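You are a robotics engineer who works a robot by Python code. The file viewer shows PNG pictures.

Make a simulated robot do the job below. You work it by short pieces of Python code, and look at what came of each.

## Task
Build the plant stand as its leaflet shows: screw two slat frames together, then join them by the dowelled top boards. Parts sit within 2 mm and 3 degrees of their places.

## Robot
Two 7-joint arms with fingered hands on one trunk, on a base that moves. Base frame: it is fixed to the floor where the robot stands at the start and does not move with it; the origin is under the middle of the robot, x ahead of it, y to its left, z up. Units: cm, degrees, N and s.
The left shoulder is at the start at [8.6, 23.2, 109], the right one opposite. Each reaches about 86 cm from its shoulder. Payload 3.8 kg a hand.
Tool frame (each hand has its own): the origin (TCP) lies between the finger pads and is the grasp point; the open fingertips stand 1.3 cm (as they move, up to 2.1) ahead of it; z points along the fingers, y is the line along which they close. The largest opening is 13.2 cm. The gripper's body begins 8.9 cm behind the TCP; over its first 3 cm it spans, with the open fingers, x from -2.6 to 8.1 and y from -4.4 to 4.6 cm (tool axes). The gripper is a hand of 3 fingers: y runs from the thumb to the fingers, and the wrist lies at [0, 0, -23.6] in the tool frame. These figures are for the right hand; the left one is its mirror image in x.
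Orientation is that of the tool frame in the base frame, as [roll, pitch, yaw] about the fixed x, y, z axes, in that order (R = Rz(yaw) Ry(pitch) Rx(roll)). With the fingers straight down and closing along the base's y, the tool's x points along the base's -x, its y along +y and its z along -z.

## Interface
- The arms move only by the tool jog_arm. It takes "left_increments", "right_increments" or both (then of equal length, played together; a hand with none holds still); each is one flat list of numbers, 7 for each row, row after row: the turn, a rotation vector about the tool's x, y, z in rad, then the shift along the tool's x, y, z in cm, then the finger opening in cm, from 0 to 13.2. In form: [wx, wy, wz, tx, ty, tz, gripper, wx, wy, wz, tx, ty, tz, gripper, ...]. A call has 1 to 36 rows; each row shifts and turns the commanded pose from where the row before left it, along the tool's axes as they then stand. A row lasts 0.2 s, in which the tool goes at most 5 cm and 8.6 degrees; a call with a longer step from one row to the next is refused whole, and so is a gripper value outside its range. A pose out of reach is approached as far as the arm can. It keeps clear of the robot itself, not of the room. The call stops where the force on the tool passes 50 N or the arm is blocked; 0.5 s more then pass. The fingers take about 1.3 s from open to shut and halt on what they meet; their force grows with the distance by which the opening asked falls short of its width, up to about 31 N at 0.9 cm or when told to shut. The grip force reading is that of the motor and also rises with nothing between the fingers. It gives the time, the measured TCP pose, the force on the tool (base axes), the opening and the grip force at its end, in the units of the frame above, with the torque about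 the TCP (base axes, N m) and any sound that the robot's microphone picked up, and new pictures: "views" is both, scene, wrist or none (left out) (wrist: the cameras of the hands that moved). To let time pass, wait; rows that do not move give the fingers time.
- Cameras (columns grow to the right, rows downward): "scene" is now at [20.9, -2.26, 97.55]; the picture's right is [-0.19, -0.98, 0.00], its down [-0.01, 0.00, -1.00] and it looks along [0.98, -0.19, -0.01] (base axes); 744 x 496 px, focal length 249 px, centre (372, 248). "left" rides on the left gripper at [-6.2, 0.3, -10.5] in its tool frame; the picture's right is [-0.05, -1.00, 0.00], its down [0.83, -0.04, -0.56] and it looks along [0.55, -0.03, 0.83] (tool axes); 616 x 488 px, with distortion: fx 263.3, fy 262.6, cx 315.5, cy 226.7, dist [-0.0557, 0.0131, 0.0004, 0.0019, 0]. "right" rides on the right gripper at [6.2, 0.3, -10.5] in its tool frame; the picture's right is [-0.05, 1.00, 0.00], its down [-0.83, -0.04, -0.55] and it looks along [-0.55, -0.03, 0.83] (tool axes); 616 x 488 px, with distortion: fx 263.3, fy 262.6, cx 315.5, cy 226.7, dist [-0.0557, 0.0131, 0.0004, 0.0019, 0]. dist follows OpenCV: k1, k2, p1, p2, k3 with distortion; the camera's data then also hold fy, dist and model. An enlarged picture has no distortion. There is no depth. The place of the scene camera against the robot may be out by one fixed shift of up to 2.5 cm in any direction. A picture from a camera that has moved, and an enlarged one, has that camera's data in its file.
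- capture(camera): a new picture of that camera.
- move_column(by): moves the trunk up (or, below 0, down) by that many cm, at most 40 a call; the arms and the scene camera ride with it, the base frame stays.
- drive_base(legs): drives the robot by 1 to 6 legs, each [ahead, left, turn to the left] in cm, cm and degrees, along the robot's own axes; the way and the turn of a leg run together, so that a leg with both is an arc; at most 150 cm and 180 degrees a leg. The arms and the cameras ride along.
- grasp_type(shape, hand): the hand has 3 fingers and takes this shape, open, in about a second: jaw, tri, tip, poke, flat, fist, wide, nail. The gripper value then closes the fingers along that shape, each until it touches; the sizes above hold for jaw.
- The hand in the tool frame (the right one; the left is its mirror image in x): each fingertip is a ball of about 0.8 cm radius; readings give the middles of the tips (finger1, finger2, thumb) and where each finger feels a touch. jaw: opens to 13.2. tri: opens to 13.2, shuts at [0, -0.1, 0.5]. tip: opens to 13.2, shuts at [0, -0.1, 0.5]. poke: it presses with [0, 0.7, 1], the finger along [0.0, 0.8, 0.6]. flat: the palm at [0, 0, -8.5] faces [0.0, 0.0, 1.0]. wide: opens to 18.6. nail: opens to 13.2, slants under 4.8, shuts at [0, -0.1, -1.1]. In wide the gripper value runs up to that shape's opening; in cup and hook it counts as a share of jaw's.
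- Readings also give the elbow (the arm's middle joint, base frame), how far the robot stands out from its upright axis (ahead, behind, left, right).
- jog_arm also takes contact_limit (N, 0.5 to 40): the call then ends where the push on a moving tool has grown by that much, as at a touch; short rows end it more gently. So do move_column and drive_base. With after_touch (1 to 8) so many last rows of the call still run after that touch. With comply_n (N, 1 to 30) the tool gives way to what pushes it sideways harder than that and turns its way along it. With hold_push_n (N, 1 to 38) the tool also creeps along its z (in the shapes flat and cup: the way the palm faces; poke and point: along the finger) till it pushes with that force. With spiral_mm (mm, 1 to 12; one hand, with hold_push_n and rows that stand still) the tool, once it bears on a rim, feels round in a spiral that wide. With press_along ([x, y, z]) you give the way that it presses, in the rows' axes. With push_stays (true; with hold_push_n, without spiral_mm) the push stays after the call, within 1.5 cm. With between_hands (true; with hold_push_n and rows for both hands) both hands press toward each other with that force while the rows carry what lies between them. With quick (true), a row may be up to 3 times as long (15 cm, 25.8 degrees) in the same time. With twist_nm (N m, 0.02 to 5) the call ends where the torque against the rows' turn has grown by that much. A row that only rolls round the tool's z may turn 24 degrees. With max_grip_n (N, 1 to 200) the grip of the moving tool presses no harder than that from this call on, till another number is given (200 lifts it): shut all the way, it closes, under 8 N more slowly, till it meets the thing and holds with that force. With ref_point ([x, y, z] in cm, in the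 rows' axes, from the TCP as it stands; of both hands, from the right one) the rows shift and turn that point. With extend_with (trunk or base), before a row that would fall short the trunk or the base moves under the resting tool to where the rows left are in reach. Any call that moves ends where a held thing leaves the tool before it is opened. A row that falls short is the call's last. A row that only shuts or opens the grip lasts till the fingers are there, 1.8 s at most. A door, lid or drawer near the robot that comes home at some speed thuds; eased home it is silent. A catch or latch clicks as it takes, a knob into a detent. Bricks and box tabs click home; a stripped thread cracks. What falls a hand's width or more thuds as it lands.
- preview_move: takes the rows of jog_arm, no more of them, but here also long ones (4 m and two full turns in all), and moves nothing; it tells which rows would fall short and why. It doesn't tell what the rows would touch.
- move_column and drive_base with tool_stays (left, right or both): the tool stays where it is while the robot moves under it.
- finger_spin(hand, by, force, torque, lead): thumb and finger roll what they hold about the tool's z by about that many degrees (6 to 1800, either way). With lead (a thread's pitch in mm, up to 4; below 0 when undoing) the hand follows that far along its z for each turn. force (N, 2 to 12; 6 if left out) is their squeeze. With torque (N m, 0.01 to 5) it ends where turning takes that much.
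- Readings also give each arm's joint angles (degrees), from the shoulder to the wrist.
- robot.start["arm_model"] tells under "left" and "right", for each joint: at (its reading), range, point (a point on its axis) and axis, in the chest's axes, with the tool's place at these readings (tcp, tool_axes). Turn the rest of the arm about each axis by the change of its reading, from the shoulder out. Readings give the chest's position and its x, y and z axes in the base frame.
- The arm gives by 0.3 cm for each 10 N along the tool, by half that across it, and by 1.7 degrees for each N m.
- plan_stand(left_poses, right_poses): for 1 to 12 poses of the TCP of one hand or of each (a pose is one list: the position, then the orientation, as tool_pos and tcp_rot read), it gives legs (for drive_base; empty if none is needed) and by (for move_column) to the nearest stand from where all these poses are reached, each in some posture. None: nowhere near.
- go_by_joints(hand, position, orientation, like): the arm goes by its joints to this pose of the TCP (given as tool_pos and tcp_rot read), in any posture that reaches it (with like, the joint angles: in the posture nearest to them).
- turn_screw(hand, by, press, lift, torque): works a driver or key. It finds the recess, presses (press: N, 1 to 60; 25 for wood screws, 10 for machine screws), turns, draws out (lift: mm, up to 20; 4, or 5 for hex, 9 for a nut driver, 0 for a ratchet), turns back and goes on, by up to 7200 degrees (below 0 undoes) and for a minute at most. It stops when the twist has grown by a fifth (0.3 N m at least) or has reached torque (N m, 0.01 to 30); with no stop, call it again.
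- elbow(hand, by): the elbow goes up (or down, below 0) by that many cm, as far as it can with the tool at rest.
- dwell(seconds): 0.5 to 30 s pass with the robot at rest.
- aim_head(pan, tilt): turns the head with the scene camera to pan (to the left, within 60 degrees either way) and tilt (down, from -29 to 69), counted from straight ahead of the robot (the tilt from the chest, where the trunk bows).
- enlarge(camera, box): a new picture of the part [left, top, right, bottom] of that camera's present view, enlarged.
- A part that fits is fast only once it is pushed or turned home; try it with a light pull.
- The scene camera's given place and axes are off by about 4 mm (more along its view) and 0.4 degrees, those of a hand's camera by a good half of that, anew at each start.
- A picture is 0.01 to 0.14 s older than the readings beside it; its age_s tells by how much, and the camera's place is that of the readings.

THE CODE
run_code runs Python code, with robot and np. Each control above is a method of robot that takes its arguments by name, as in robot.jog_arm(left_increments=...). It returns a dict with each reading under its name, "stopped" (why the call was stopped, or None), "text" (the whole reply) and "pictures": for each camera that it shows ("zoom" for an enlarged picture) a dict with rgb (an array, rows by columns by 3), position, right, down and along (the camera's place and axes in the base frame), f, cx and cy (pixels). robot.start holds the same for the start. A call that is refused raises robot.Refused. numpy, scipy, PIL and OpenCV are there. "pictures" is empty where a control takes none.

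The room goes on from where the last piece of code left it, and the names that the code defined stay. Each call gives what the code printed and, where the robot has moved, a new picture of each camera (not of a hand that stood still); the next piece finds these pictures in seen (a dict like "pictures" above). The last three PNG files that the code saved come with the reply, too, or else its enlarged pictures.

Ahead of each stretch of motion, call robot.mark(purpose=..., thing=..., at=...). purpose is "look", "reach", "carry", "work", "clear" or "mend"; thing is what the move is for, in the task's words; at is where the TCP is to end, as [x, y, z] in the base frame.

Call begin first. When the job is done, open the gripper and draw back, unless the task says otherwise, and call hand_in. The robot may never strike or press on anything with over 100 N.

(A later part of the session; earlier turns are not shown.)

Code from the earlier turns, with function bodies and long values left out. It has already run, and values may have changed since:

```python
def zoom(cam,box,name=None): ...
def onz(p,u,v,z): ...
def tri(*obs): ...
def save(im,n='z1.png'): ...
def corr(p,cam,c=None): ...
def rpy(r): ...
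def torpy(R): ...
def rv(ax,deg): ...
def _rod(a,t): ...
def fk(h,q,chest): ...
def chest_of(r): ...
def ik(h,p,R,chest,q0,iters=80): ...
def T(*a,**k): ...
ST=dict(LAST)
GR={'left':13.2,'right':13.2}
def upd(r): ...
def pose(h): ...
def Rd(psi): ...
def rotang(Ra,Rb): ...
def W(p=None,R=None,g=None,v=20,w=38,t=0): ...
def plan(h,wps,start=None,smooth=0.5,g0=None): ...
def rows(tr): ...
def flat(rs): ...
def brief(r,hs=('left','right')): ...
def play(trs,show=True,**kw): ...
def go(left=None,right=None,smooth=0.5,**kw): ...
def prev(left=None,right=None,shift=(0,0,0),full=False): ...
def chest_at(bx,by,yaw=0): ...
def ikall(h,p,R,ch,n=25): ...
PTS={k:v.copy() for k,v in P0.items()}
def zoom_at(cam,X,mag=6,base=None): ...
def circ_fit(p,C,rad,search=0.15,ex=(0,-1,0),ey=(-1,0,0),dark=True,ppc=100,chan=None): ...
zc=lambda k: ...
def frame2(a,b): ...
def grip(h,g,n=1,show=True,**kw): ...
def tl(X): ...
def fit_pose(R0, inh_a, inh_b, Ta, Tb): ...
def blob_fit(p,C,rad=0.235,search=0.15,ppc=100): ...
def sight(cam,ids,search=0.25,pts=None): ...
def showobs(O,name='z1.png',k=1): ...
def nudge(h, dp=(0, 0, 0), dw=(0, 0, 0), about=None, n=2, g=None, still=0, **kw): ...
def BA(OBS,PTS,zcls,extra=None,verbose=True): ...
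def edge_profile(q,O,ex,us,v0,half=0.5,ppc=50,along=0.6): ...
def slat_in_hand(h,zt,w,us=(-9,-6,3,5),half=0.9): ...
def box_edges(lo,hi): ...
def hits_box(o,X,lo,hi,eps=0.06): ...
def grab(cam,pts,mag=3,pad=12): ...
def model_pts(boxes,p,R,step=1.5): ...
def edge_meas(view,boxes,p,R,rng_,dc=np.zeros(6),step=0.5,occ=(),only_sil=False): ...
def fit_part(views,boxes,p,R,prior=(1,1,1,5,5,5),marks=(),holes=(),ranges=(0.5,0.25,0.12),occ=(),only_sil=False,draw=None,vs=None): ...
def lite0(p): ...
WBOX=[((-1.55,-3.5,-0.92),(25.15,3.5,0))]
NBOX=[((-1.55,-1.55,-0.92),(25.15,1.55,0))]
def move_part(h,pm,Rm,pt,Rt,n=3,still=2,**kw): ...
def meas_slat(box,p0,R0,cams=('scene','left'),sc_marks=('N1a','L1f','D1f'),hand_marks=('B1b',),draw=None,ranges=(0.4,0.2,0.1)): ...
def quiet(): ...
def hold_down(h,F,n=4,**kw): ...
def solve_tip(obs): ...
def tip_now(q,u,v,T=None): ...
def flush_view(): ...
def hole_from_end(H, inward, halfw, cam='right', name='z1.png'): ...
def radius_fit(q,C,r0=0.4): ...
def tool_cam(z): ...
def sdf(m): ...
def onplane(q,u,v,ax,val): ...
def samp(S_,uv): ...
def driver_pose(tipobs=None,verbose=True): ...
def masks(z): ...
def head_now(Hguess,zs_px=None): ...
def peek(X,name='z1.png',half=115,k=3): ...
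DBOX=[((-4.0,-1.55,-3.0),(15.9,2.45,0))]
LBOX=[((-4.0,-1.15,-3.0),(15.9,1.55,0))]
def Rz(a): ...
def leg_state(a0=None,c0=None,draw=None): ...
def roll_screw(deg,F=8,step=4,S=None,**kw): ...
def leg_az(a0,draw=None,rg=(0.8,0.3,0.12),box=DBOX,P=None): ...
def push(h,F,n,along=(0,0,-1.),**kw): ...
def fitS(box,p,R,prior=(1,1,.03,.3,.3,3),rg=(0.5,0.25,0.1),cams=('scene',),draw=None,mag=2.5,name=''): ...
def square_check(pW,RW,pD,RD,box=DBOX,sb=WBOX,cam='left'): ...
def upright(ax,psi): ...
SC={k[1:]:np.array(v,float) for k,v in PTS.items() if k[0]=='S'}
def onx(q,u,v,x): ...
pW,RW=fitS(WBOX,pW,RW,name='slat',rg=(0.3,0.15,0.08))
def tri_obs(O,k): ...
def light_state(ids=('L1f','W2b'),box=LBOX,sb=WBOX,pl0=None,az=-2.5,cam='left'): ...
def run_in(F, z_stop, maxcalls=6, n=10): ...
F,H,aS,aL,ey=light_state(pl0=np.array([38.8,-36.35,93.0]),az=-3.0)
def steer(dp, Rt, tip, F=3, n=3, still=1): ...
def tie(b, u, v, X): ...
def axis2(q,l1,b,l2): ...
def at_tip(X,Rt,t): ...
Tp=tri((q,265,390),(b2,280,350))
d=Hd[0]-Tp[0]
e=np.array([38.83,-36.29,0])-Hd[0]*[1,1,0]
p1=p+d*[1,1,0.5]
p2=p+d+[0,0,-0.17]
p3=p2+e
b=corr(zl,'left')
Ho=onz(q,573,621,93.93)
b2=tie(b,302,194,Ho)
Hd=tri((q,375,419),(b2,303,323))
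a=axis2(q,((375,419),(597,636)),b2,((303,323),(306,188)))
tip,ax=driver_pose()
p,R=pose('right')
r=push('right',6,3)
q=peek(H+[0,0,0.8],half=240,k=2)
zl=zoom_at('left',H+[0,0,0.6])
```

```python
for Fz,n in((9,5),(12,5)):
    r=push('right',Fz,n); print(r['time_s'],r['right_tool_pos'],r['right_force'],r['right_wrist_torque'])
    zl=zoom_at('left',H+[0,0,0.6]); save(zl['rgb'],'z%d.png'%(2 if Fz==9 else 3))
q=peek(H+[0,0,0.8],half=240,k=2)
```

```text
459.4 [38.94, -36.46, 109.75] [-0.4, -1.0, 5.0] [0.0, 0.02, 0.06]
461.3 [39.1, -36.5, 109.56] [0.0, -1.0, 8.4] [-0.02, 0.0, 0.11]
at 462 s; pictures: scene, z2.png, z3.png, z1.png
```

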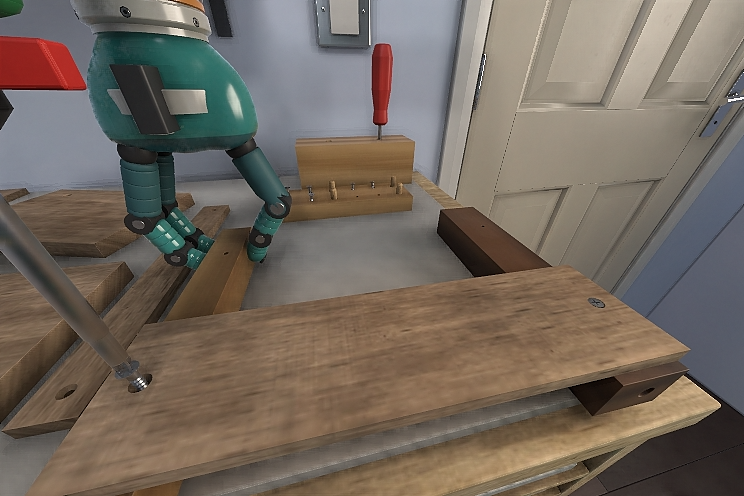

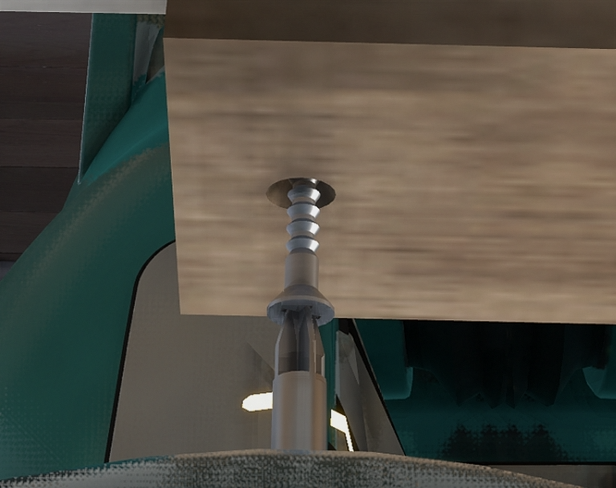

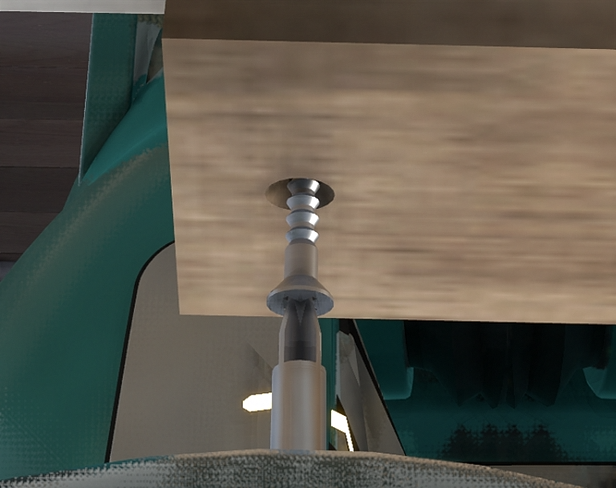

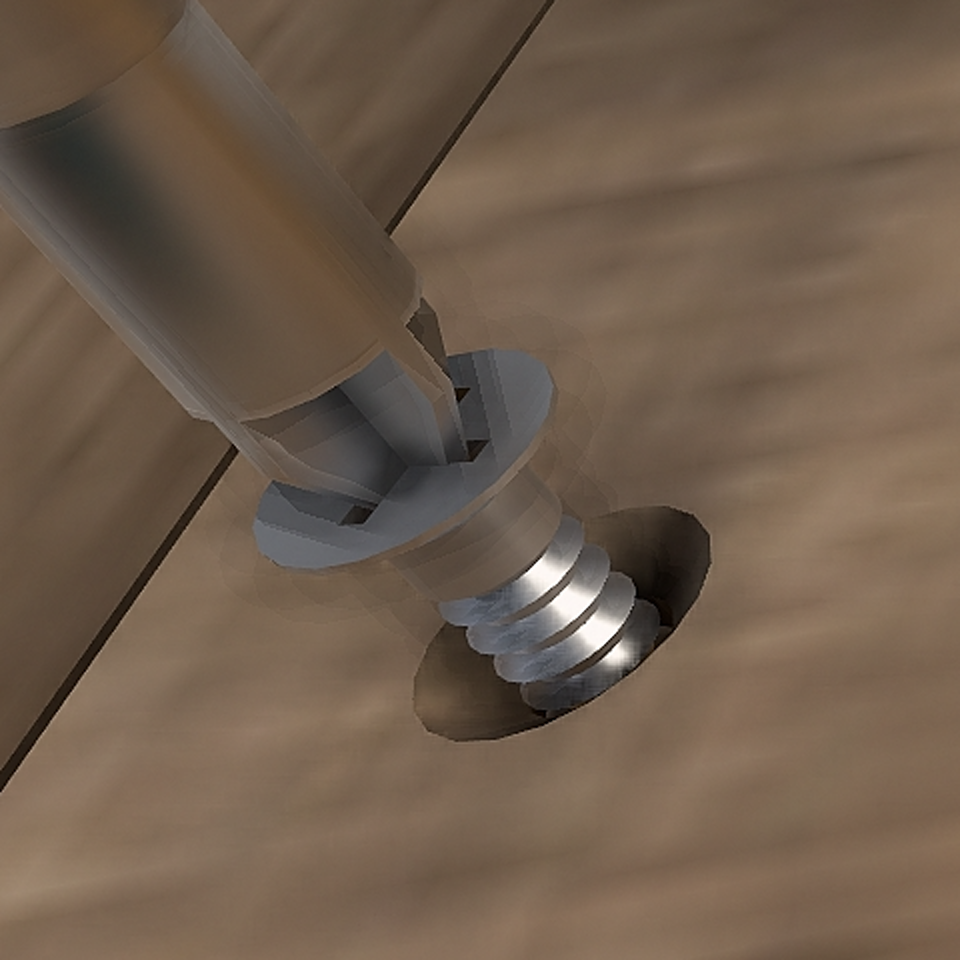

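```python
r=run_in(17,108.7,n=12)
PTS['L1f']=F; PTS['W2b']=H
O=sight('scene',['L1f','D1f'],0.4)+sight('left',['L1f'],0.4); Lf=tri_obs(O,'L1f')[0]; print([o['X'] for o in O],Lf)
pW,RW=fitS(WBOX,pW,RW,name='slat',rg=(0.3,0.15,0.08))
V=grab('left',np.vstack([model_pts(LBOX,np.array([38.8,-36.3,93.0]),Rz(-3.4)),model_pts(WBOX,pW,RW)]),2)
a=fit_part([V],WBOX,pW,RW,prior=(1,1,.01,.05,.05,3),ranges=(0.4,0.2,0.1),vs=[1e-4]*6); b=fit_part([V],LBOX,np.array([38.8,-36.3,93.0]),Rz(-3.4),prior=(1,1,.01,.05,.05,3),ranges=(0.4,0.2,0.1),vs=[1e-4]*6)
print(torpy(a[1])[2],torpy(b[1])[2],torpy(a[1])[2]-torpy(b[1])[2],'foot spacing',(O[0]['X']-O[1]['X'])@RW[:,0])
q=peek(H+[0,0,0.3],half=200,k=2)
```

```text
467.1 [39.01, -36.49, 109.23] [0.9, 0.3, 11.9] [0.01, -0.06, 0.24] L [0.2, -0.2, 0.8] [0.02, -0.02, -0.03] None []
471.2 [39.17, -36.45, 108.66] [0.0, -0.3, 12.0] [-0.04, -0.06, 0.31] L [0.3, -1.3, -0.1] [-0.02, 0.0, -0.05] None []
[array([ 50.1 , -37.06,  93.06]), array([ 48.69, -60.19,  93.13]), array([ 50.11, -36.96,  93.06])] [ 50.12 -37.    93.05]
fit n [173] mad [0.003] sd [0.02 0.03 0.02 0.08 0.12 0.06] view corr [[0.0, -0.0, -0.0, 0.0, 0.0, -0.0]]
slat [ 37.45 -59.6   93.94] [ 0.03  0.04 86.71]
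fit n [94] mad [0.011] sd [0.03 0.02 0.01 0.04 0.05 0.12] view corr [[0.0, -0.0, 0.0, 0.0, -0.0, -0.0]]
fit n [68] mad [0.01] sd [0.01 0.01 0.01 0.05 0.05 0.06] view corr [[0.0, -0.0, 0.0, 0.0, 0.0, -0.0]]
86.77150789292162 -4.342435454255228 91.11394334717684 foot spacing 23.171150492608195
at 473 s; pictures: scene, right, z1.png
```

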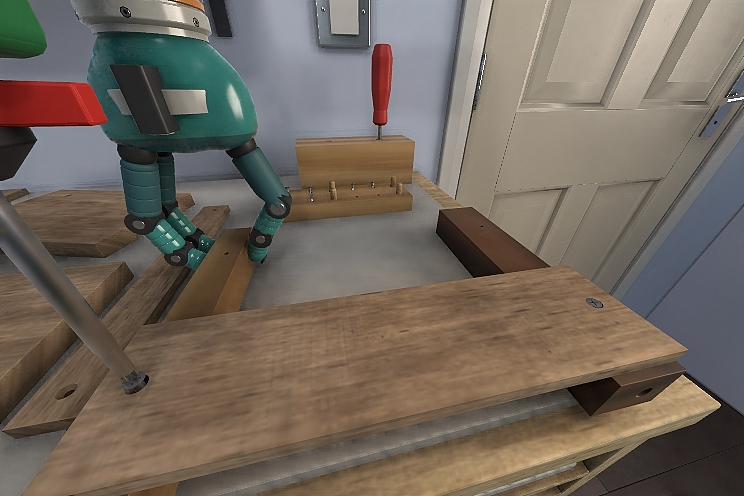

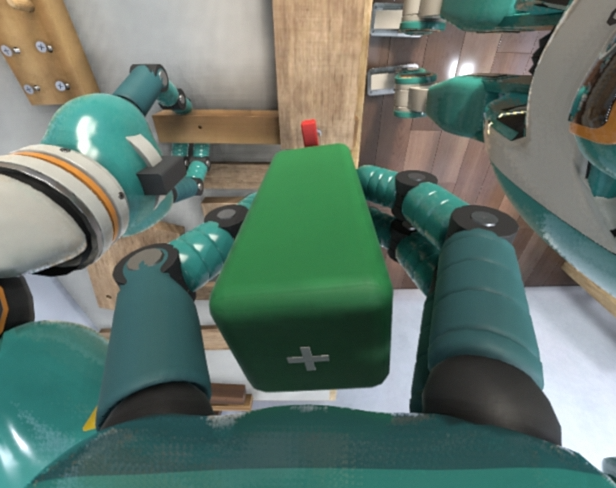

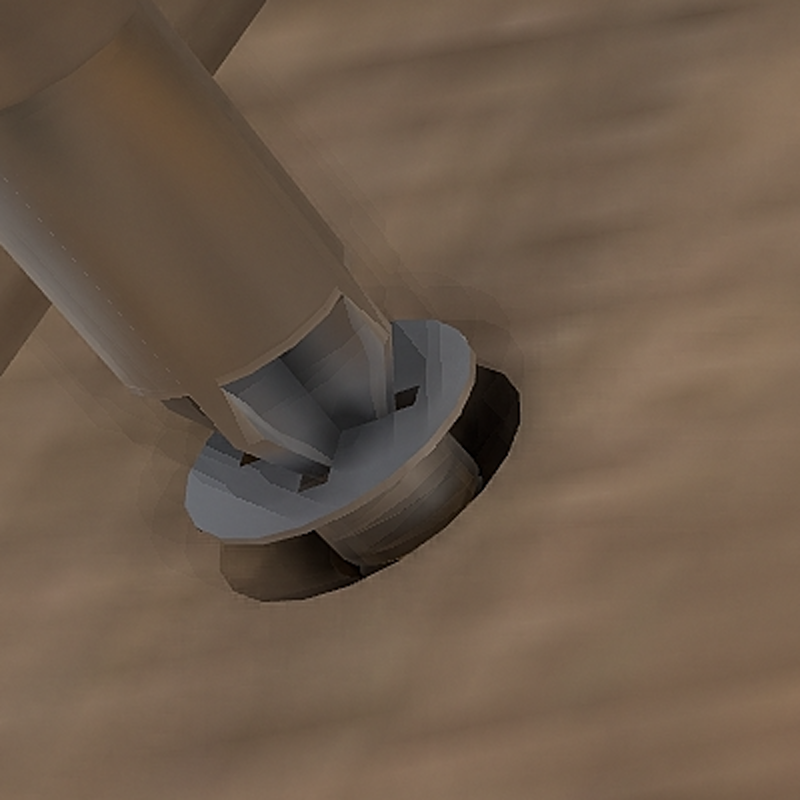

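```python
def rel_light(p0=np.array([38.8,-36.1,93.0]),az=-3.3,box=LBOX,sb=WBOX):
    V=grab('left',np.vstack([model_pts(box,p0,Rz(az)),model_pts(sb,pW,RW)]),2)
    a=fit_part([V],sb,pW,RW,prior=(1,1,.01,.05,.05,3),ranges=(0.4,0.2,0.1),vs=[1e-4]*6); b=fit_part([V],box,p0,Rz(az),prior=(1,1,.01,.05,.05,3),ranges=(0.4,0.2,0.1),vs=[1e-4]*6)
    print('slat %.2f leg %.2f rel %.2f'%(torpy(a[1])[2],torpy(b[1])[2],torpy(a[1])[2]-torpy(b[1])[2]),b[0]); return b
print(ST['right_force'])
r=nudge('left',(0,0,0),(0,0,1.3),about=[38.8,-36.1,93],n=2,still=1)
pW,RW=fitS(WBOX,pW,RW,name='slat',rg=(0.3,0.15,0.08)); b=rel_light()
PTS['D1f']=np.array([48.9,-60.3,93.0]); PTS['L1f']=np.array([50.15,-36.8,93.03])
O=sight('scene',['L1f','D1f'],0.4); print([o['X'] for o in O],'foot spacing',(O[0]['X']-O[1]['X'])@RW[:,0])
pD,RD=fitS(DBOX,pW*[1,1,0]+[0,0,93.0],Rz(-3.2),name='dark',rg=(0.3,0.15,0.08)); quiet()
```

```text
[0.0, -0.3, 12.0]
t=473.3 stopped=None
 left pos [52.03, -36.73, 92.09] rot [179.8, 0.0, 176.8] F [-1.2, -1.3, 0.1] T [-0.02, -0.06, -0.07] w 2.33 gf 31.3 q [85.1, 36.2, -71.3, 92.5, -95.6, 89.0, -20.3] elb [40.27, -8.91, 116.47]
  left joints allow a turn about the tool's z of: [150.0, -190.0]
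  left_touch: [[-1.0, 1.27, 0.44], [1.17, 1.28, 0.37], [0.02, -1.43, 0.4]]
  right_touch: [[1.1, 2.07, 0.39], [-1.25, 2.32, 0.62], [0.01, -1.99, 0.28]]
  left err [-0.09 -0.07  0.02] 0.22 deg
fit n [174] mad [0.003] sd [0.02 0.03 0.02 0.08 0.12 0.06] view corr [[0.0, -0.0, -0.0, 0.0, 0.0, -0.0]]
slat [ 37.44 -59.59  93.94] [ 0.02 -0.   86.7 ]
fit n [88] mad [0.011] sd [0.03 0.02 0.01 0.04 0.05 0.12] view corr [[-0.0, 0.0, -0.0, -0.0, 0.0, 0.0]]
fit n [68] mad [0.014] sd [0.01 0.01 0.01 0.05 0.05 0.07] view corr [[-0.0, 0.0, -0.0, -0.0, -0.0, -0.0]]
slat 86.82 leg -3.35 rel 90.17 [ 38.84 -36.07  92.99]
[array([ 50.2 , -36.75,  93.03]), array([ 48.88, -60.34,  93.  ])] foot spacing 23.628944906610027
fit n [109] mad [0.01] sd [0.02 0.03 0.02 0.2  0.1  0.12] view corr [[-0.0, -0.0, -0.0, 0.0, 0.0, -0.0]]
dark [ 37.47 -59.66  92.98] [ 0.14 -0.17 -3.41]
at 474 s; pictures: scene, left, q.png
```

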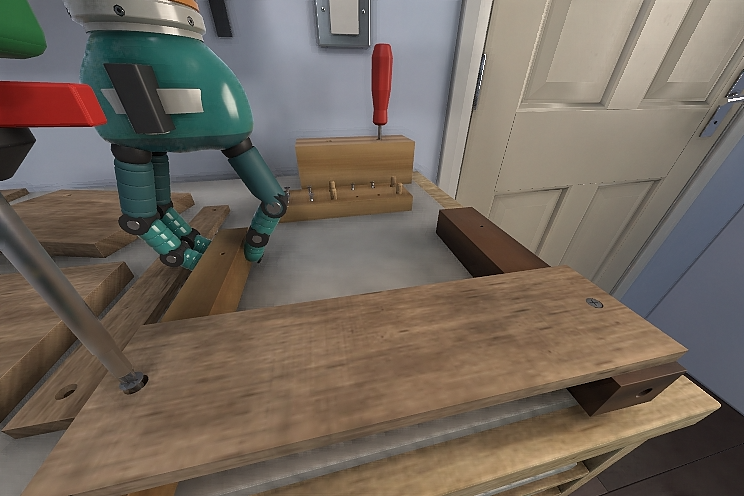

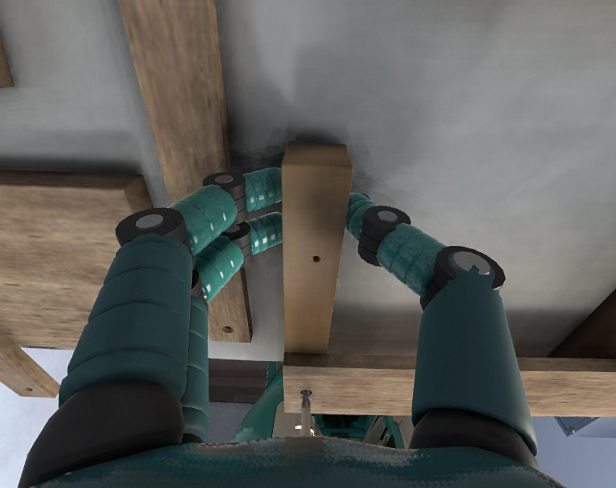

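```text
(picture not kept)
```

```python
def seat(F=22,n0=8):
    for i in range(4):
        z=pose('right')[0][2]; r=push('right',F,n0 if i==0 else 3)
        print(r['time_s'],r['right_tool_pos'],r['right_force'],r['right_wrist_torque'],'L',r['left_force'],r['left_wrist_torque'],r['stopped'],[l for l in r['text'].split('\n') if 'heard' in l])
        if r['stopped'] or r['right_wrist_torque'][2]>0.43: break
    return r
r=seat()
q=peek(H+[0,0,0.1],half=200,k=2)
```

```text
475.4 [39.03, -36.46, 108.43] [1.2, -0.3, 15.4] [-0.06, -0.05, 0.34] L [-0.8, -2.0, 0.3] [0.01, 0.04, -0.04] None []
476.3 [39.29, -36.51, 108.28] [0.6, -1.8, 17.0] [-0.05, -0.07, 0.37] L [0.0, -1.2, -0.7] [0.03, -0.02, -0.05] None []
477.2 [38.99, -36.48, 108.2] [0.8, -1.2, 18.4] [-0.03, -0.11, 0.38] L [-0.5, -1.0, 0.2] [0.02, 0.03, -0.08] None []
478.2 [39.03, -36.54, 108.21] [1.0, -0.7, 18.4] [-0.04, -0.05, 0.3] L [-0.6, -1.1, 0.6] [0.03, -0.03, -0.03] None []
at 479 s; pictures: scene, right, z1.png
```

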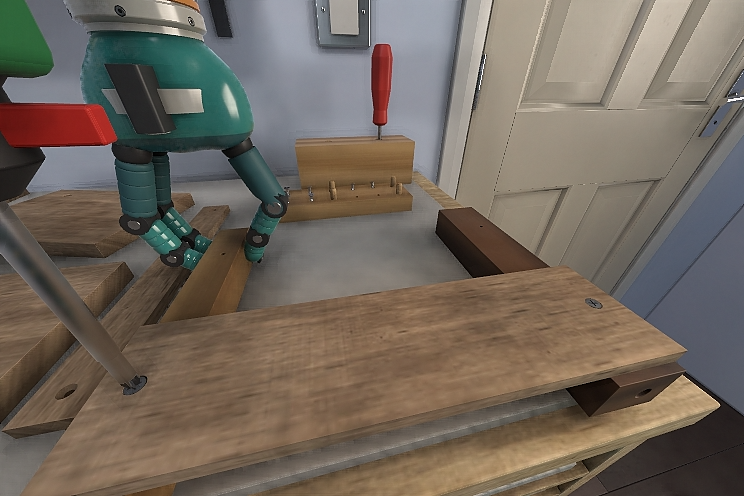

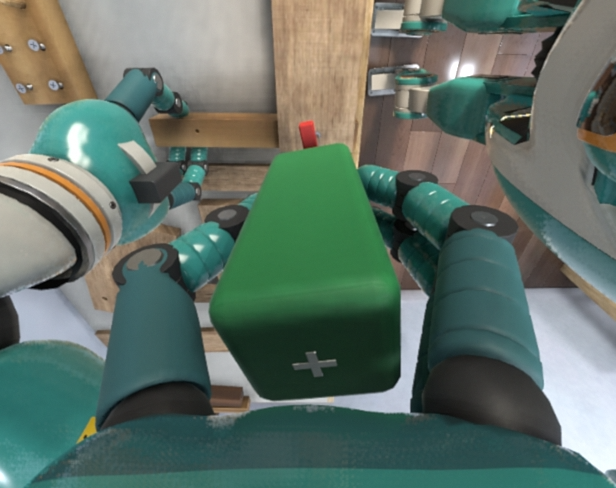

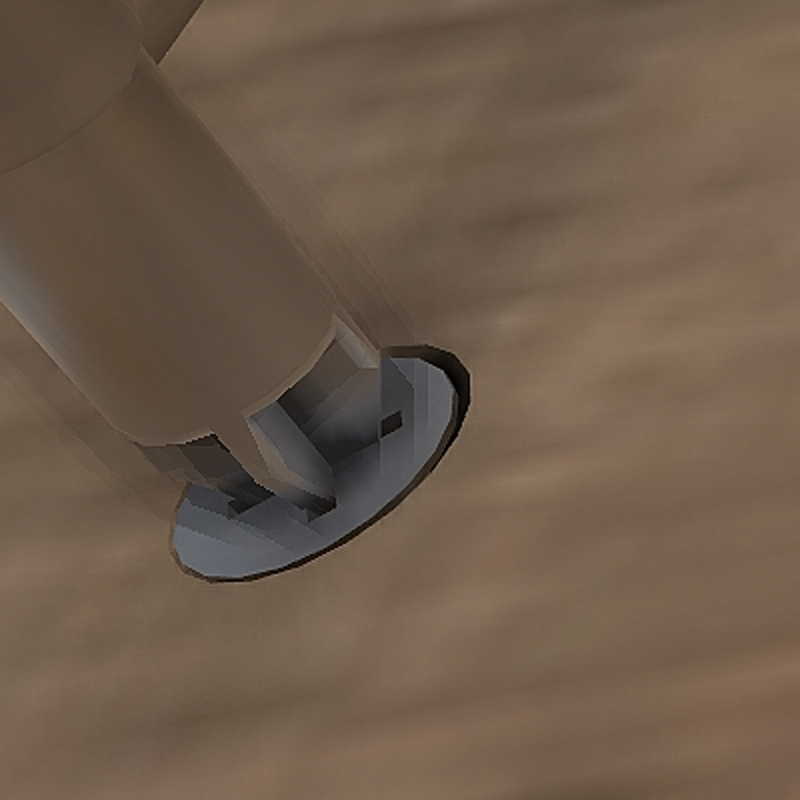

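```python
r=push('right',26,4); print(r['right_tool_pos'],r['right_force'],r['right_wrist_torque'],[l for l in r['text'].split('\n') if 'heard' in l])
q=peek(H+[0,0,0.1],half=200,k=2)
p,R=pose('right'); r=go(right=[W(p+[0,0,3.5],R,0,v=6)],smooth=0.2)
tip,ax=driver_pose()
q=peek(H+[0,0,0.1],half=200,k=2,name='z2.png')
pW,RW=fitS(WBOX,pW,RW,name='slat',rg=(0.3,0.15,0.08)); b=rel_light()
O=sight('scene',['L1f','D1f'],0.4); print([o['X'] for o in O],'foot spacing',(O[0]['X']-O[1]['X'])@RW[:,0])
```

```text
[39.09, -36.35, 107.92] [1.0, -0.5, 23.3] [-0.03, -0.07, 0.47] []
t=482.8 stopped=None
 right pos [39.03, -36.34, 110.45] rot [179.2, 0.8, -90.2] F [0.8, 0.1, -3.1] T [0.0, 0.0, -0.03] w 3.95 gf 30.5 q [111.3, 32.7, -67.4, 103.4, -69.9, 93.6, 96.9] elb [40.44, -66.31, 130.59]
  right joints allow a turn about the tool's z of: [130.0, -270.0]
  left_touch: [[-1.11, 1.28, 0.43], [1.19, 1.31, 0.46], [0.08, -1.37, 0.39]]
  right_touch: [[1.03, 2.15, 0.48], [-1.16, 2.41, 0.61], [0.1, -1.91, 0.22]]
  right err [-0.06  0.01 -0.97] 1.14 deg
driver shift [ 0.26  0.23 -1.21 -0.46 -2.37 -6.03] tip [-0.58  0.08 14.42] axis deg [-2.19 -0.26] rms 1.97
fit n [172] mad [0.004] sd [0.02 0.03 0.02 0.08 0.12 0.06] view corr [[0.0, 0.0, 0.0, -0.0, -0.0, 0.0]]
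slat [ 37.45 -59.42  93.95] [-0.28 -0.02 86.65]
fit n [92] mad [0.007] sd [0.03 0.02 0.01 0.04 0.05 0.11] view corr [[0.0, -0.0, 0.0, 0.0, -0.0, -0.0]]
fit n [66] mad [0.009] sd [0.01 0.01 0.01 0.05 0.05 0.07] view corr [[0.0, -0.0, 0.0, 0.0, 0.0, 0.0]]
slat 86.53 leg -3.89 rel 90.43 [ 38.9 -35.8  93. ]
[array([ 50.4 , -36.59,  93.03]), array([ 49.03, -60.28,  93.  ])] foot spacing 23.735398881767967
at 483 s; pictures: scene, right, z1.png, z2.png
```

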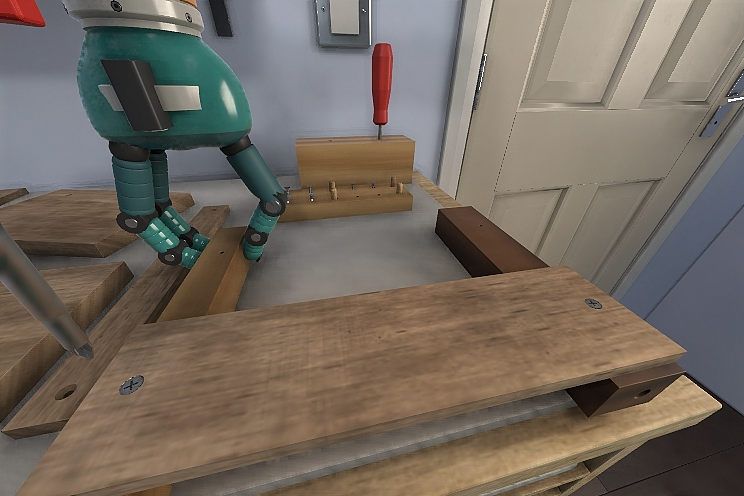

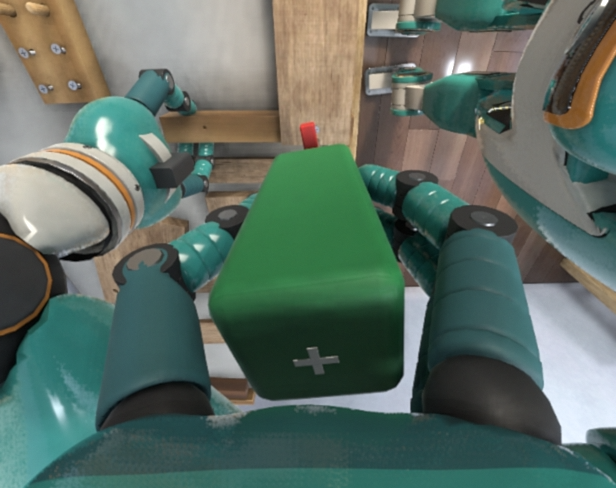

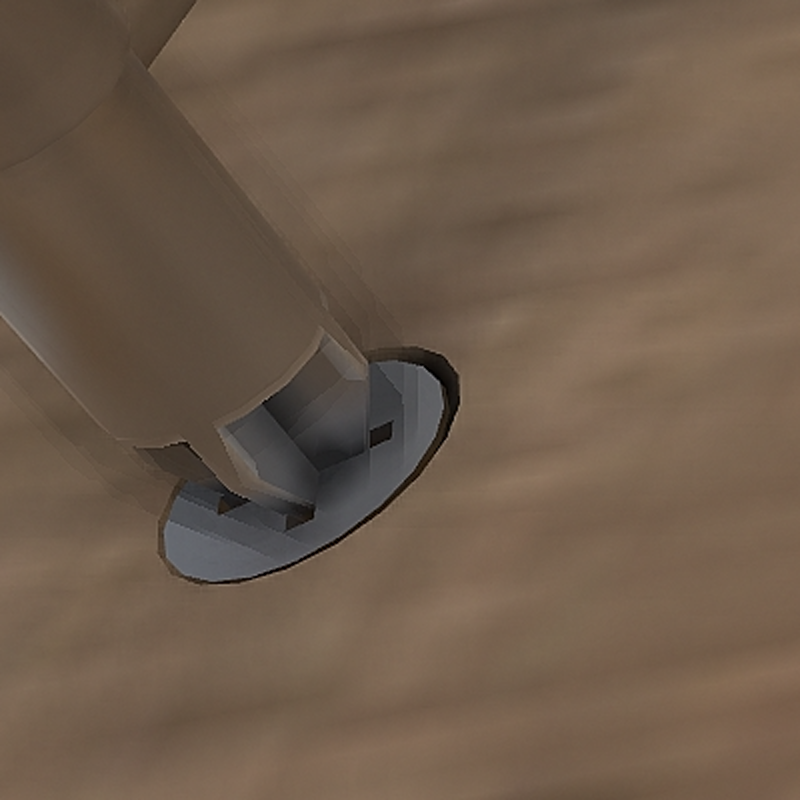

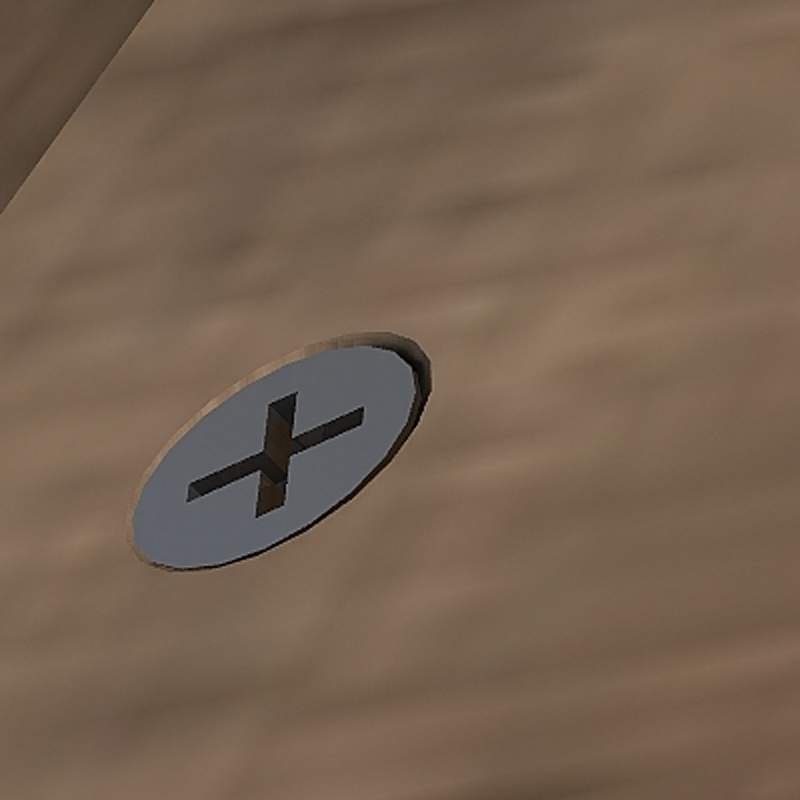

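```python
pN,RN=fitS(NBOX,np.array([41.63,-30.31,90.92]),Rz(-3.65),name='N1',cams=('scene','left'))
GN=pN+RN@[15.35,0,0]; aN=torpy(RN)[2]; print(GN)
robot.mark(purpose='reach',thing='narrow slat',at=[float(GN[0]),float(GN[1]),89.75])
p,R=pose('left'); pr,Rr=pose('right'); Rt=upright(ax,270); S=SC['b4']; RG=Rd(180+aN)
wl=[W(None,None,4.2,t=0.7),W(p+[0,0,3.3],RG,4.4,v=10),W([55.0,-32.5,95.6],RG,4.4,v=10)]
wr=[W([39.8,-44,111.5],Rt,0,v=20),W([45,-52.5,111.5],Rt,0,v=20),W([56,-54,110.8],Rt,0,v=20),W(S+[0,0,1.8]-Rt@tip,Rt,0,v=16),W(S+[0,0,0.7]-Rt@tip,Rt,0,v=5)]
r=go(left=wl,right=wr,smooth=0.4)
q=peek(S+[0,0,0.4],half=80,k=4); zr=zoom('right',[262,85,365,166],'z2.png')
```

```text
fit n [73, 79] mad [0.016, 0.003] sd [0.03 0.04 0.03 0.25 0.07 0.09] view corr [[0.0, -0.0, 0.0, 0.0, -0.0, -0.0], [-0.02, 0.0, 0.08, -0.11, -0.09, 0.18]]
N1 [ 41.63 -30.16  90.93] [ 0.03  0.07 -3.87]
[ 56.95 -31.2   90.91]
t=487.1 stopped=None
 left pos [55.04, -32.45, 95.45] rot [180.0, 0.1, 176.4] F [0.2, -0.9, 0.2] T [-0.01, -0.02, 0.0] w 4.34 gf 0.0 q [86.6, 41.5, -68.8, 89.6, -92.4, 91.3, -28.3] elb [40.05, -6.7, 118.29]
 right pos [64.95, -53.77, 108.06] rot [179.5, -2.1, -90.1] F [0.0, 0.4, -3.2] T [0.03, 0.03, -0.02] w 3.86 gf 30.6 q [103.2, 36.1, -72.2, 53.7, -84.5, 100.8, 40.3] elb [40.6, -69.45, 126.66]
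  left joints allow a turn about the tool's z of: [140.0, -200.0]
  right joints allow a turn about the tool's z of: [130.0, -210.0]
  right_touch: [[1.03, 2.08, 0.49], [-1.18, 2.42, 0.66], [0.12, -1.95, 0.23]]
  left err [ 0.04  0.05 -0.15] 0.29 deg
  right err [ 0.06 -0.24 -0.1 ] 0.28 deg
at 487 s; pictures: scene, right, left, z1.png, z2.png
```

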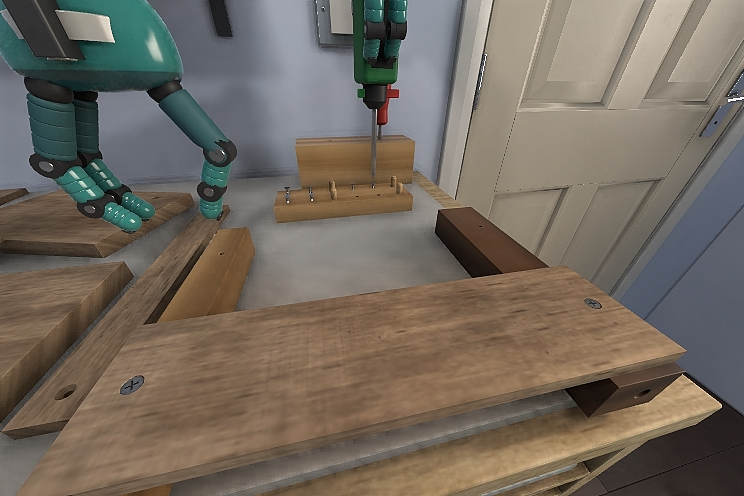

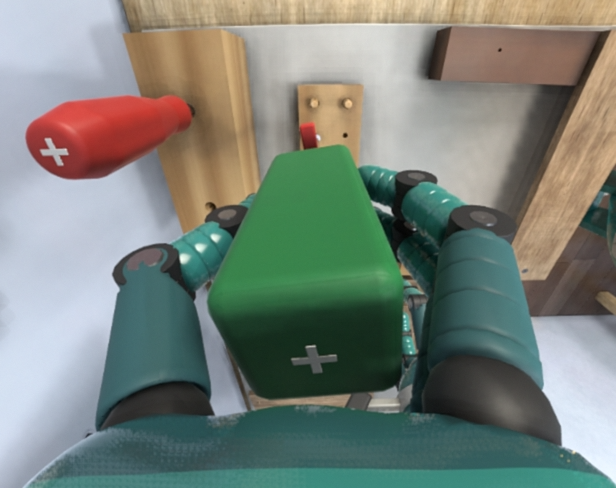

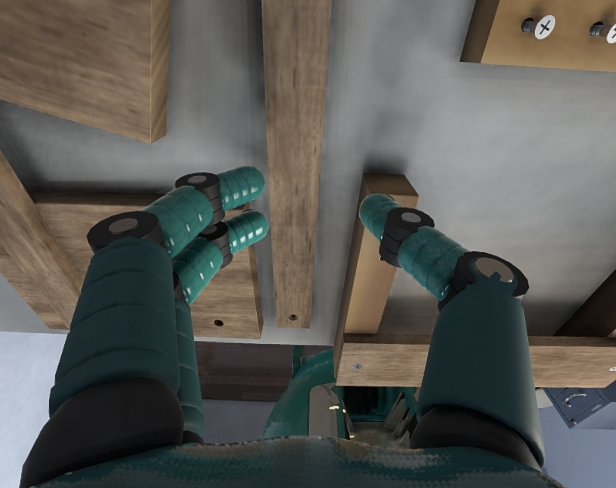

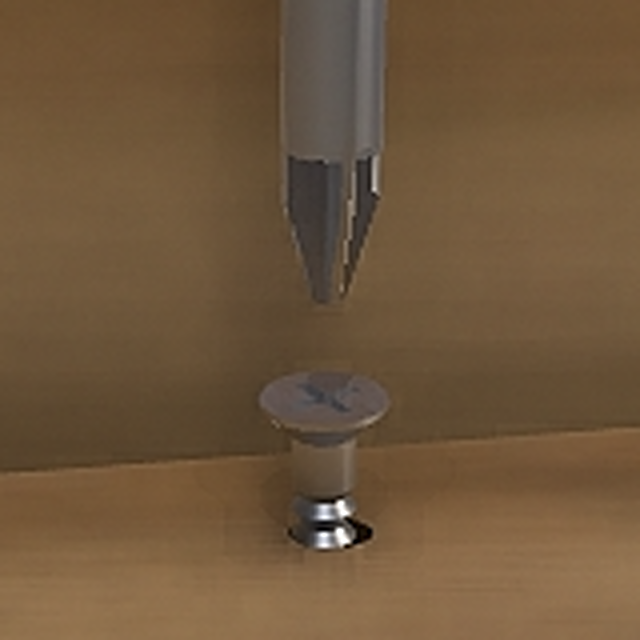

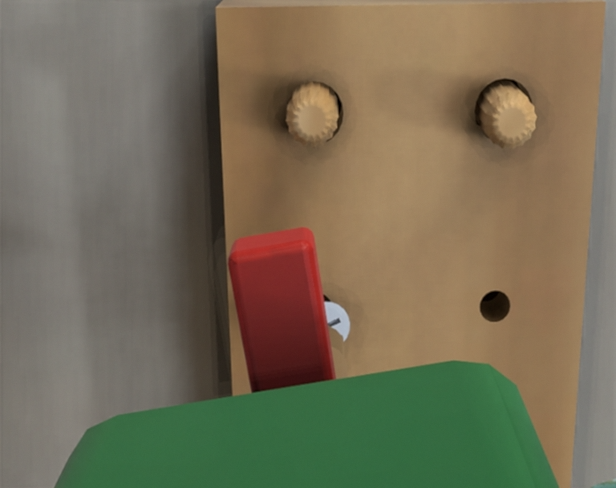

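```python
def pick_screw(d=(0,0)):
    r=nudge('right',(d[0],d[1],-1.1),n=5,contact_limit=3,show=False); z0=pose('right')[0][2]
    r=push('right',6,4); print('touch',z0,'seated',r['right_tool_pos'],r['right_force'],r['right_wrist_torque']); return r
def lift_tr(dy=(0,0)):
    p,R=pose('right'); return [(p+[dy[0]*(dz>0),dy[1]*(dz>0),dz],R,0) for dz in(0,0.3,0.8,1.4,2.1,3.0,3.9,4.4)]
robot.mark(purpose='reach',thing='screw',at=[64.95,-53.75,107.2])
r=pick_screw((0,0.04))
q=peek(S+[0,0,0.2],half=80,k=4,name='z2.png')
r=upd(robot.grasp_type(shape='nail',hand='left')); GR['left']=13.2; brief(r,('left',))
robot.mark(purpose='reach',thing='narrow slat',at=[float(GN[0]),float(GN[1]),89.75])
tl=plan('left',[W([GN[0],GN[1],94.6],RG,4.3,v=6,t=1.0),W([GN[0],GN[1],91.0],RG,4.3,v=6)],smooth=0.3)
r=play({'right':lift_tr(),'left':tl}); print(r['left_fingertips'])
q=peek(S+[0,0,3.0],half=110,k=3)
```

```text
touch 107.2 seated [65.01, -53.5, 107.09] [1.0, 0.4, 4.3] [-0.03, -0.03, 0.04]
t=491.4 stopped=None
 left pos [55.04, -32.42, 95.47] rot [180.0, 0.1, 176.4] F [0.2, 0.8, -0.2] T [0.01, -0.03, -0.03] w 12.36 gf 0.1 q [86.6, 41.5, -68.8, 89.6, -92.4, 91.3, -28.3] elb [40.05, -6.7, 118.29]
  right_touch: [[1.13, 2.1, 0.52], [-1.19, 2.38, 0.64], [0.03, -2.01, 0.23]]
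t=494.0 stopped=None
 right pos [64.93, -53.65, 111.16] rot [179.6, -2.2, -90.3] F [0.6, -0.6, -3.1] T [0.0, -0.03, 0.01] w 3.90 gf 31.4 q [106.3, 35.2, -71.8, 49.9, -83.7, 103.7, 38.4] elb [40.53, -68.51, 128.25]
 left pos [57.0, -31.17, 91.15] rot [180.0, 0.1, 176.4] F [0.5, 0.3, -0.4] T [0.02, -0.02, 0.03] w 4.14 gf 0.0 q [83.3, 40.3, -70.8, 84.5, -95.5, 87.5, -33.0] elb [39.96, -6.73, 116.53]
  left joints allow a turn about the tool's z of: [130.0, -210.0]
  right joints allow a turn about the tool's z of: [130.0, -210.0]
  right_touch: [[1.1, 2.07, 0.52], [-1.21, 2.39, 0.56], [0.1, -2.0, 0.29]]
  right err [-0.05 -0.15 -0.32] 0.22 deg
  left err [0.05 0.03 0.15] 0.29 deg
[[-1.25, 2.86, -1.08], [1.17, 2.91, -1.11], [0.02, -3.02, -1.12]]
at 494 s; pictures: scene, right, left, z2.png, z1.png
```

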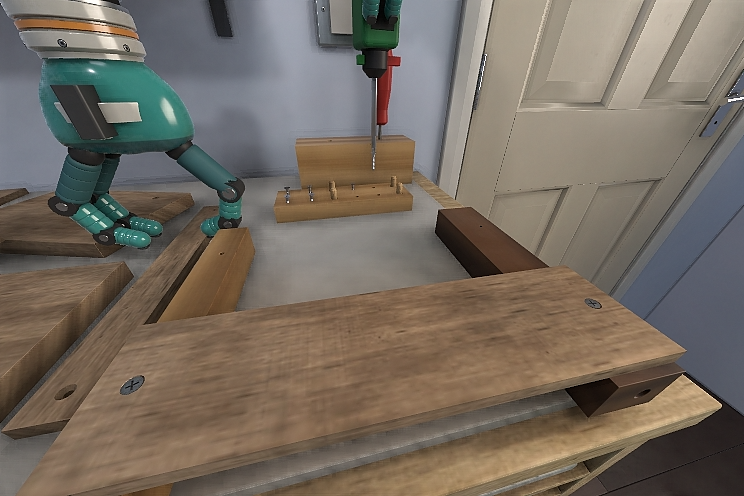

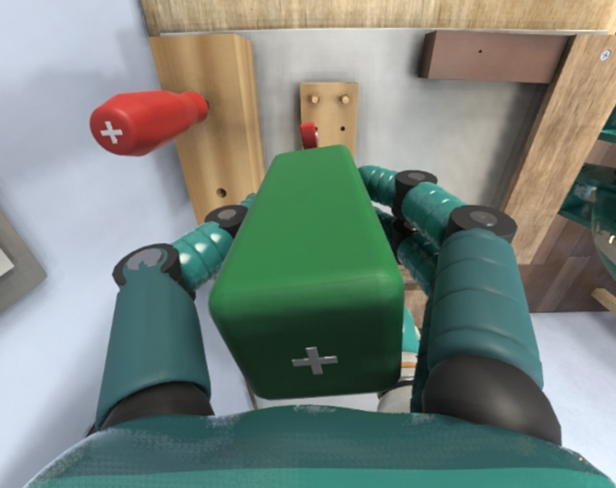

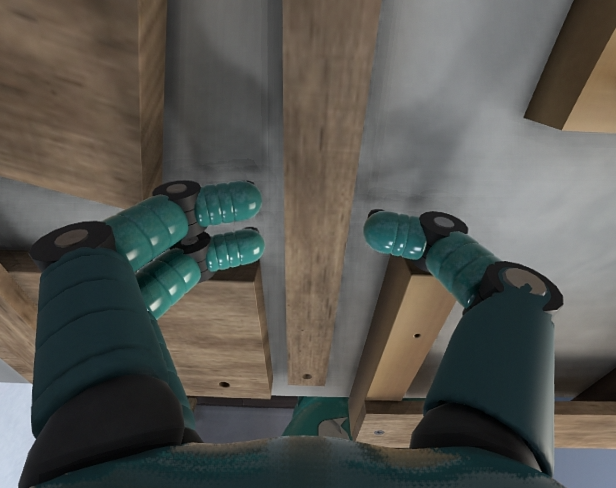

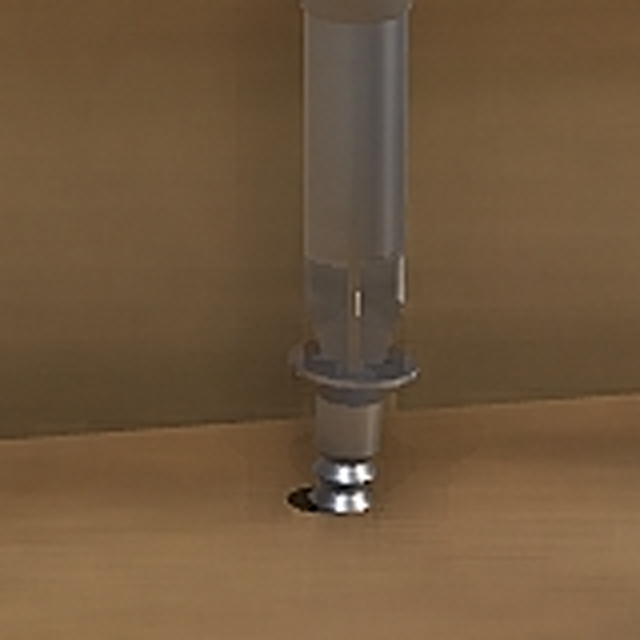

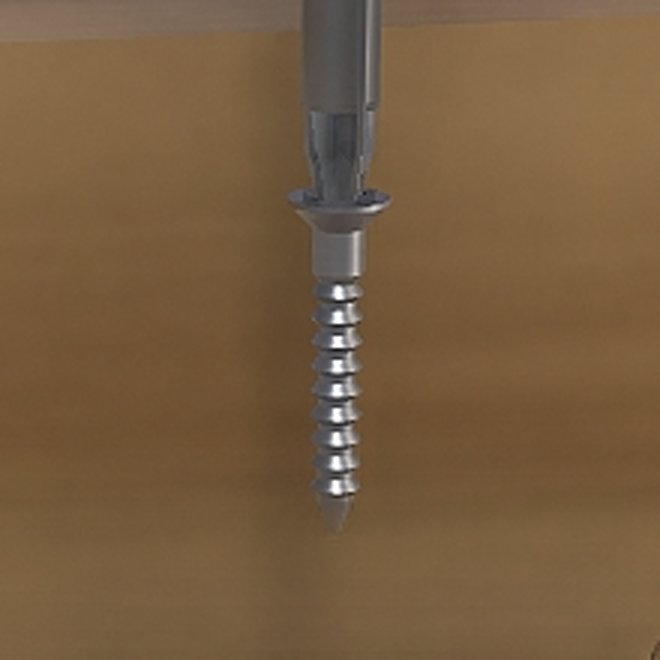

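```python
r=nudge('left',(0,-0.1,-1.7),n=5,contact_limit=3); print(r['left_fingertips'])
```

```text
t=495.7 stopped=stopped in row 5 (left hand): the force on the tool changed by as much as was asked; the commanded pose now lies on the row's line, as far along as the tool got
 left pos [57.08, -31.22, 89.88] rot [180.0, 0.1, 176.4] F [0.2, 0.1, 0.0] T [-0.02, 0.01, 0.01] w 4.25 gf 0.1 q [82.3, 39.5, -71.5, 83.8, -96.4, 86.3, -33.2] elb [39.65, -6.82, 115.71]
  left joints allow a turn about the tool's z of: [130.0, -210.0]
  stopped in row 5 (left hand): the force on the tool changed by as much as was asked; the commanded pose now lies on the row's line, as far along as the tool got
  right_touch: [[1.03, 2.03, 0.44], [-1.17, 2.37, 0.55], [0.1, -1.99, 0.26]]
  left err [0.08 0.05 0.43] 0.00 deg
[[-1.25, 2.86, -1.08], [1.27, 3.02, -1.08], [0.02, -3.02, -1.12]]
at 496 s; pictures: scene, left
```

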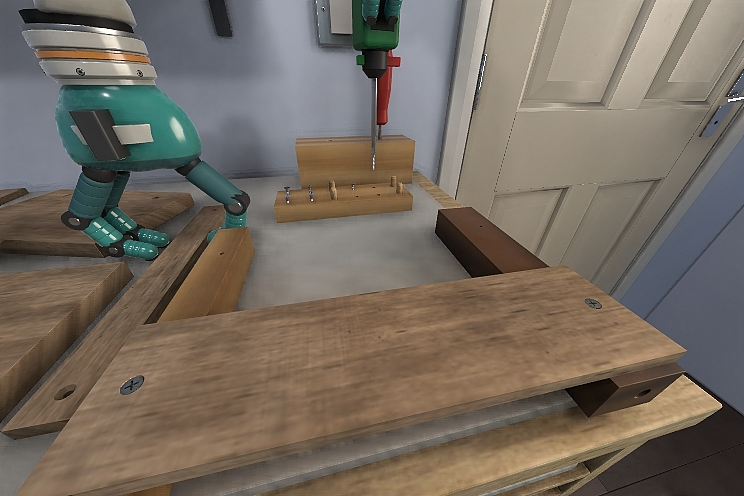

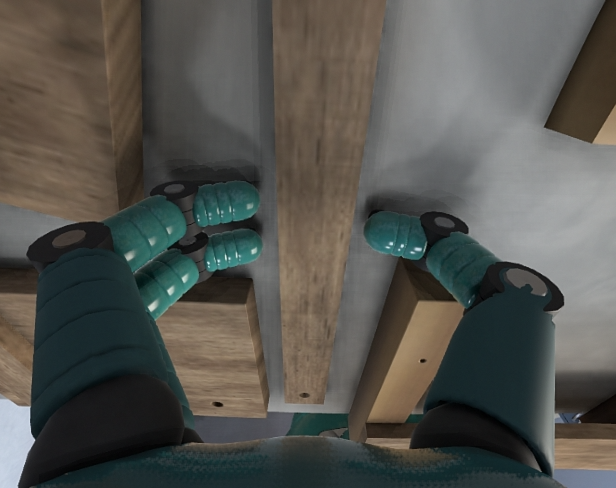

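```python
r=nudge('left',(0,0,-0.1),n=1,show=False)
r=grip('left',0,max_grip_n=6)
robot.mark(purpose='carry',thing='narrow slat',at=[49.9,-44.8,92.8])
p,R=pose('left')
if r['left_grasp_force']>4 and 2.3<r['left_grip_width']<3.5:
    r=go(left=[W(p+[0,0,1.0],R,0,v=4),W(p+[-0.8,0,2.2],R,0,v=6)],smooth=0.2); print(r['left_fingertips'])
```

```text
t=497.4 stopped=None
 left pos [57.04, -31.27, 89.8] rot [180.0, 0.1, 176.4] F [0.0, -0.1, 0.7] T [-0.01, -0.01, 0.02] w 2.77 gf 6.4 q [82.2, 39.6, -71.5, 84.0, -96.4, 86.3, -33.1] elb [39.56, -6.92, 115.68]
  left joints allow a turn about the tool's z of: [130.0, -210.0]
  left_touch: [[-1.16, 1.4, -1.01], [1.18, 1.41, -0.93], [0.01, -1.71, -1.12]]
  right_touch: [[1.02, 2.09, 0.52], [-1.09, 2.38, 0.59], [0.12, -2.03, 0.23]]
  tips [[-1.21, 1.99, -1.05], [1.25, 1.98, -1.08], [0.01, -2.37, -1.22]]
t=498.9 stopped=stopped in row 4 (left hand): the held thing left the tool; the commanded pose is now the measured one
 left pos [56.28, -31.06, 92.01] rot [180.0, 0.1, 176.4] F [0.2, -0.3, 0.3] T [-0.03, -0.04, -0.02] w 1.37 gf 0.1 q [83.6, 41.2, -70.4, 86.9, -94.9, 88.2, -31.4] elb [39.69, -6.51, 117.04]
  left joints allow a turn about the tool's z of: [140.0, -200.0]
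  stopped in row 4 (left hand): the held thing left the tool; the commanded pose is now the measured one
  right_touch: [[1.07, 2.1, 0.48], [-1.2, 2.36, 0.52], [0.05, -2.04, 0.33]]
  left err [0.04 0.21 0.01] 0.00 deg
[[-1.17, 1.37, -1.12], [1.17, 1.32, -1.14], [0.01, -1.63, -1.31]]
at 499 s; pictures: scene, left
```

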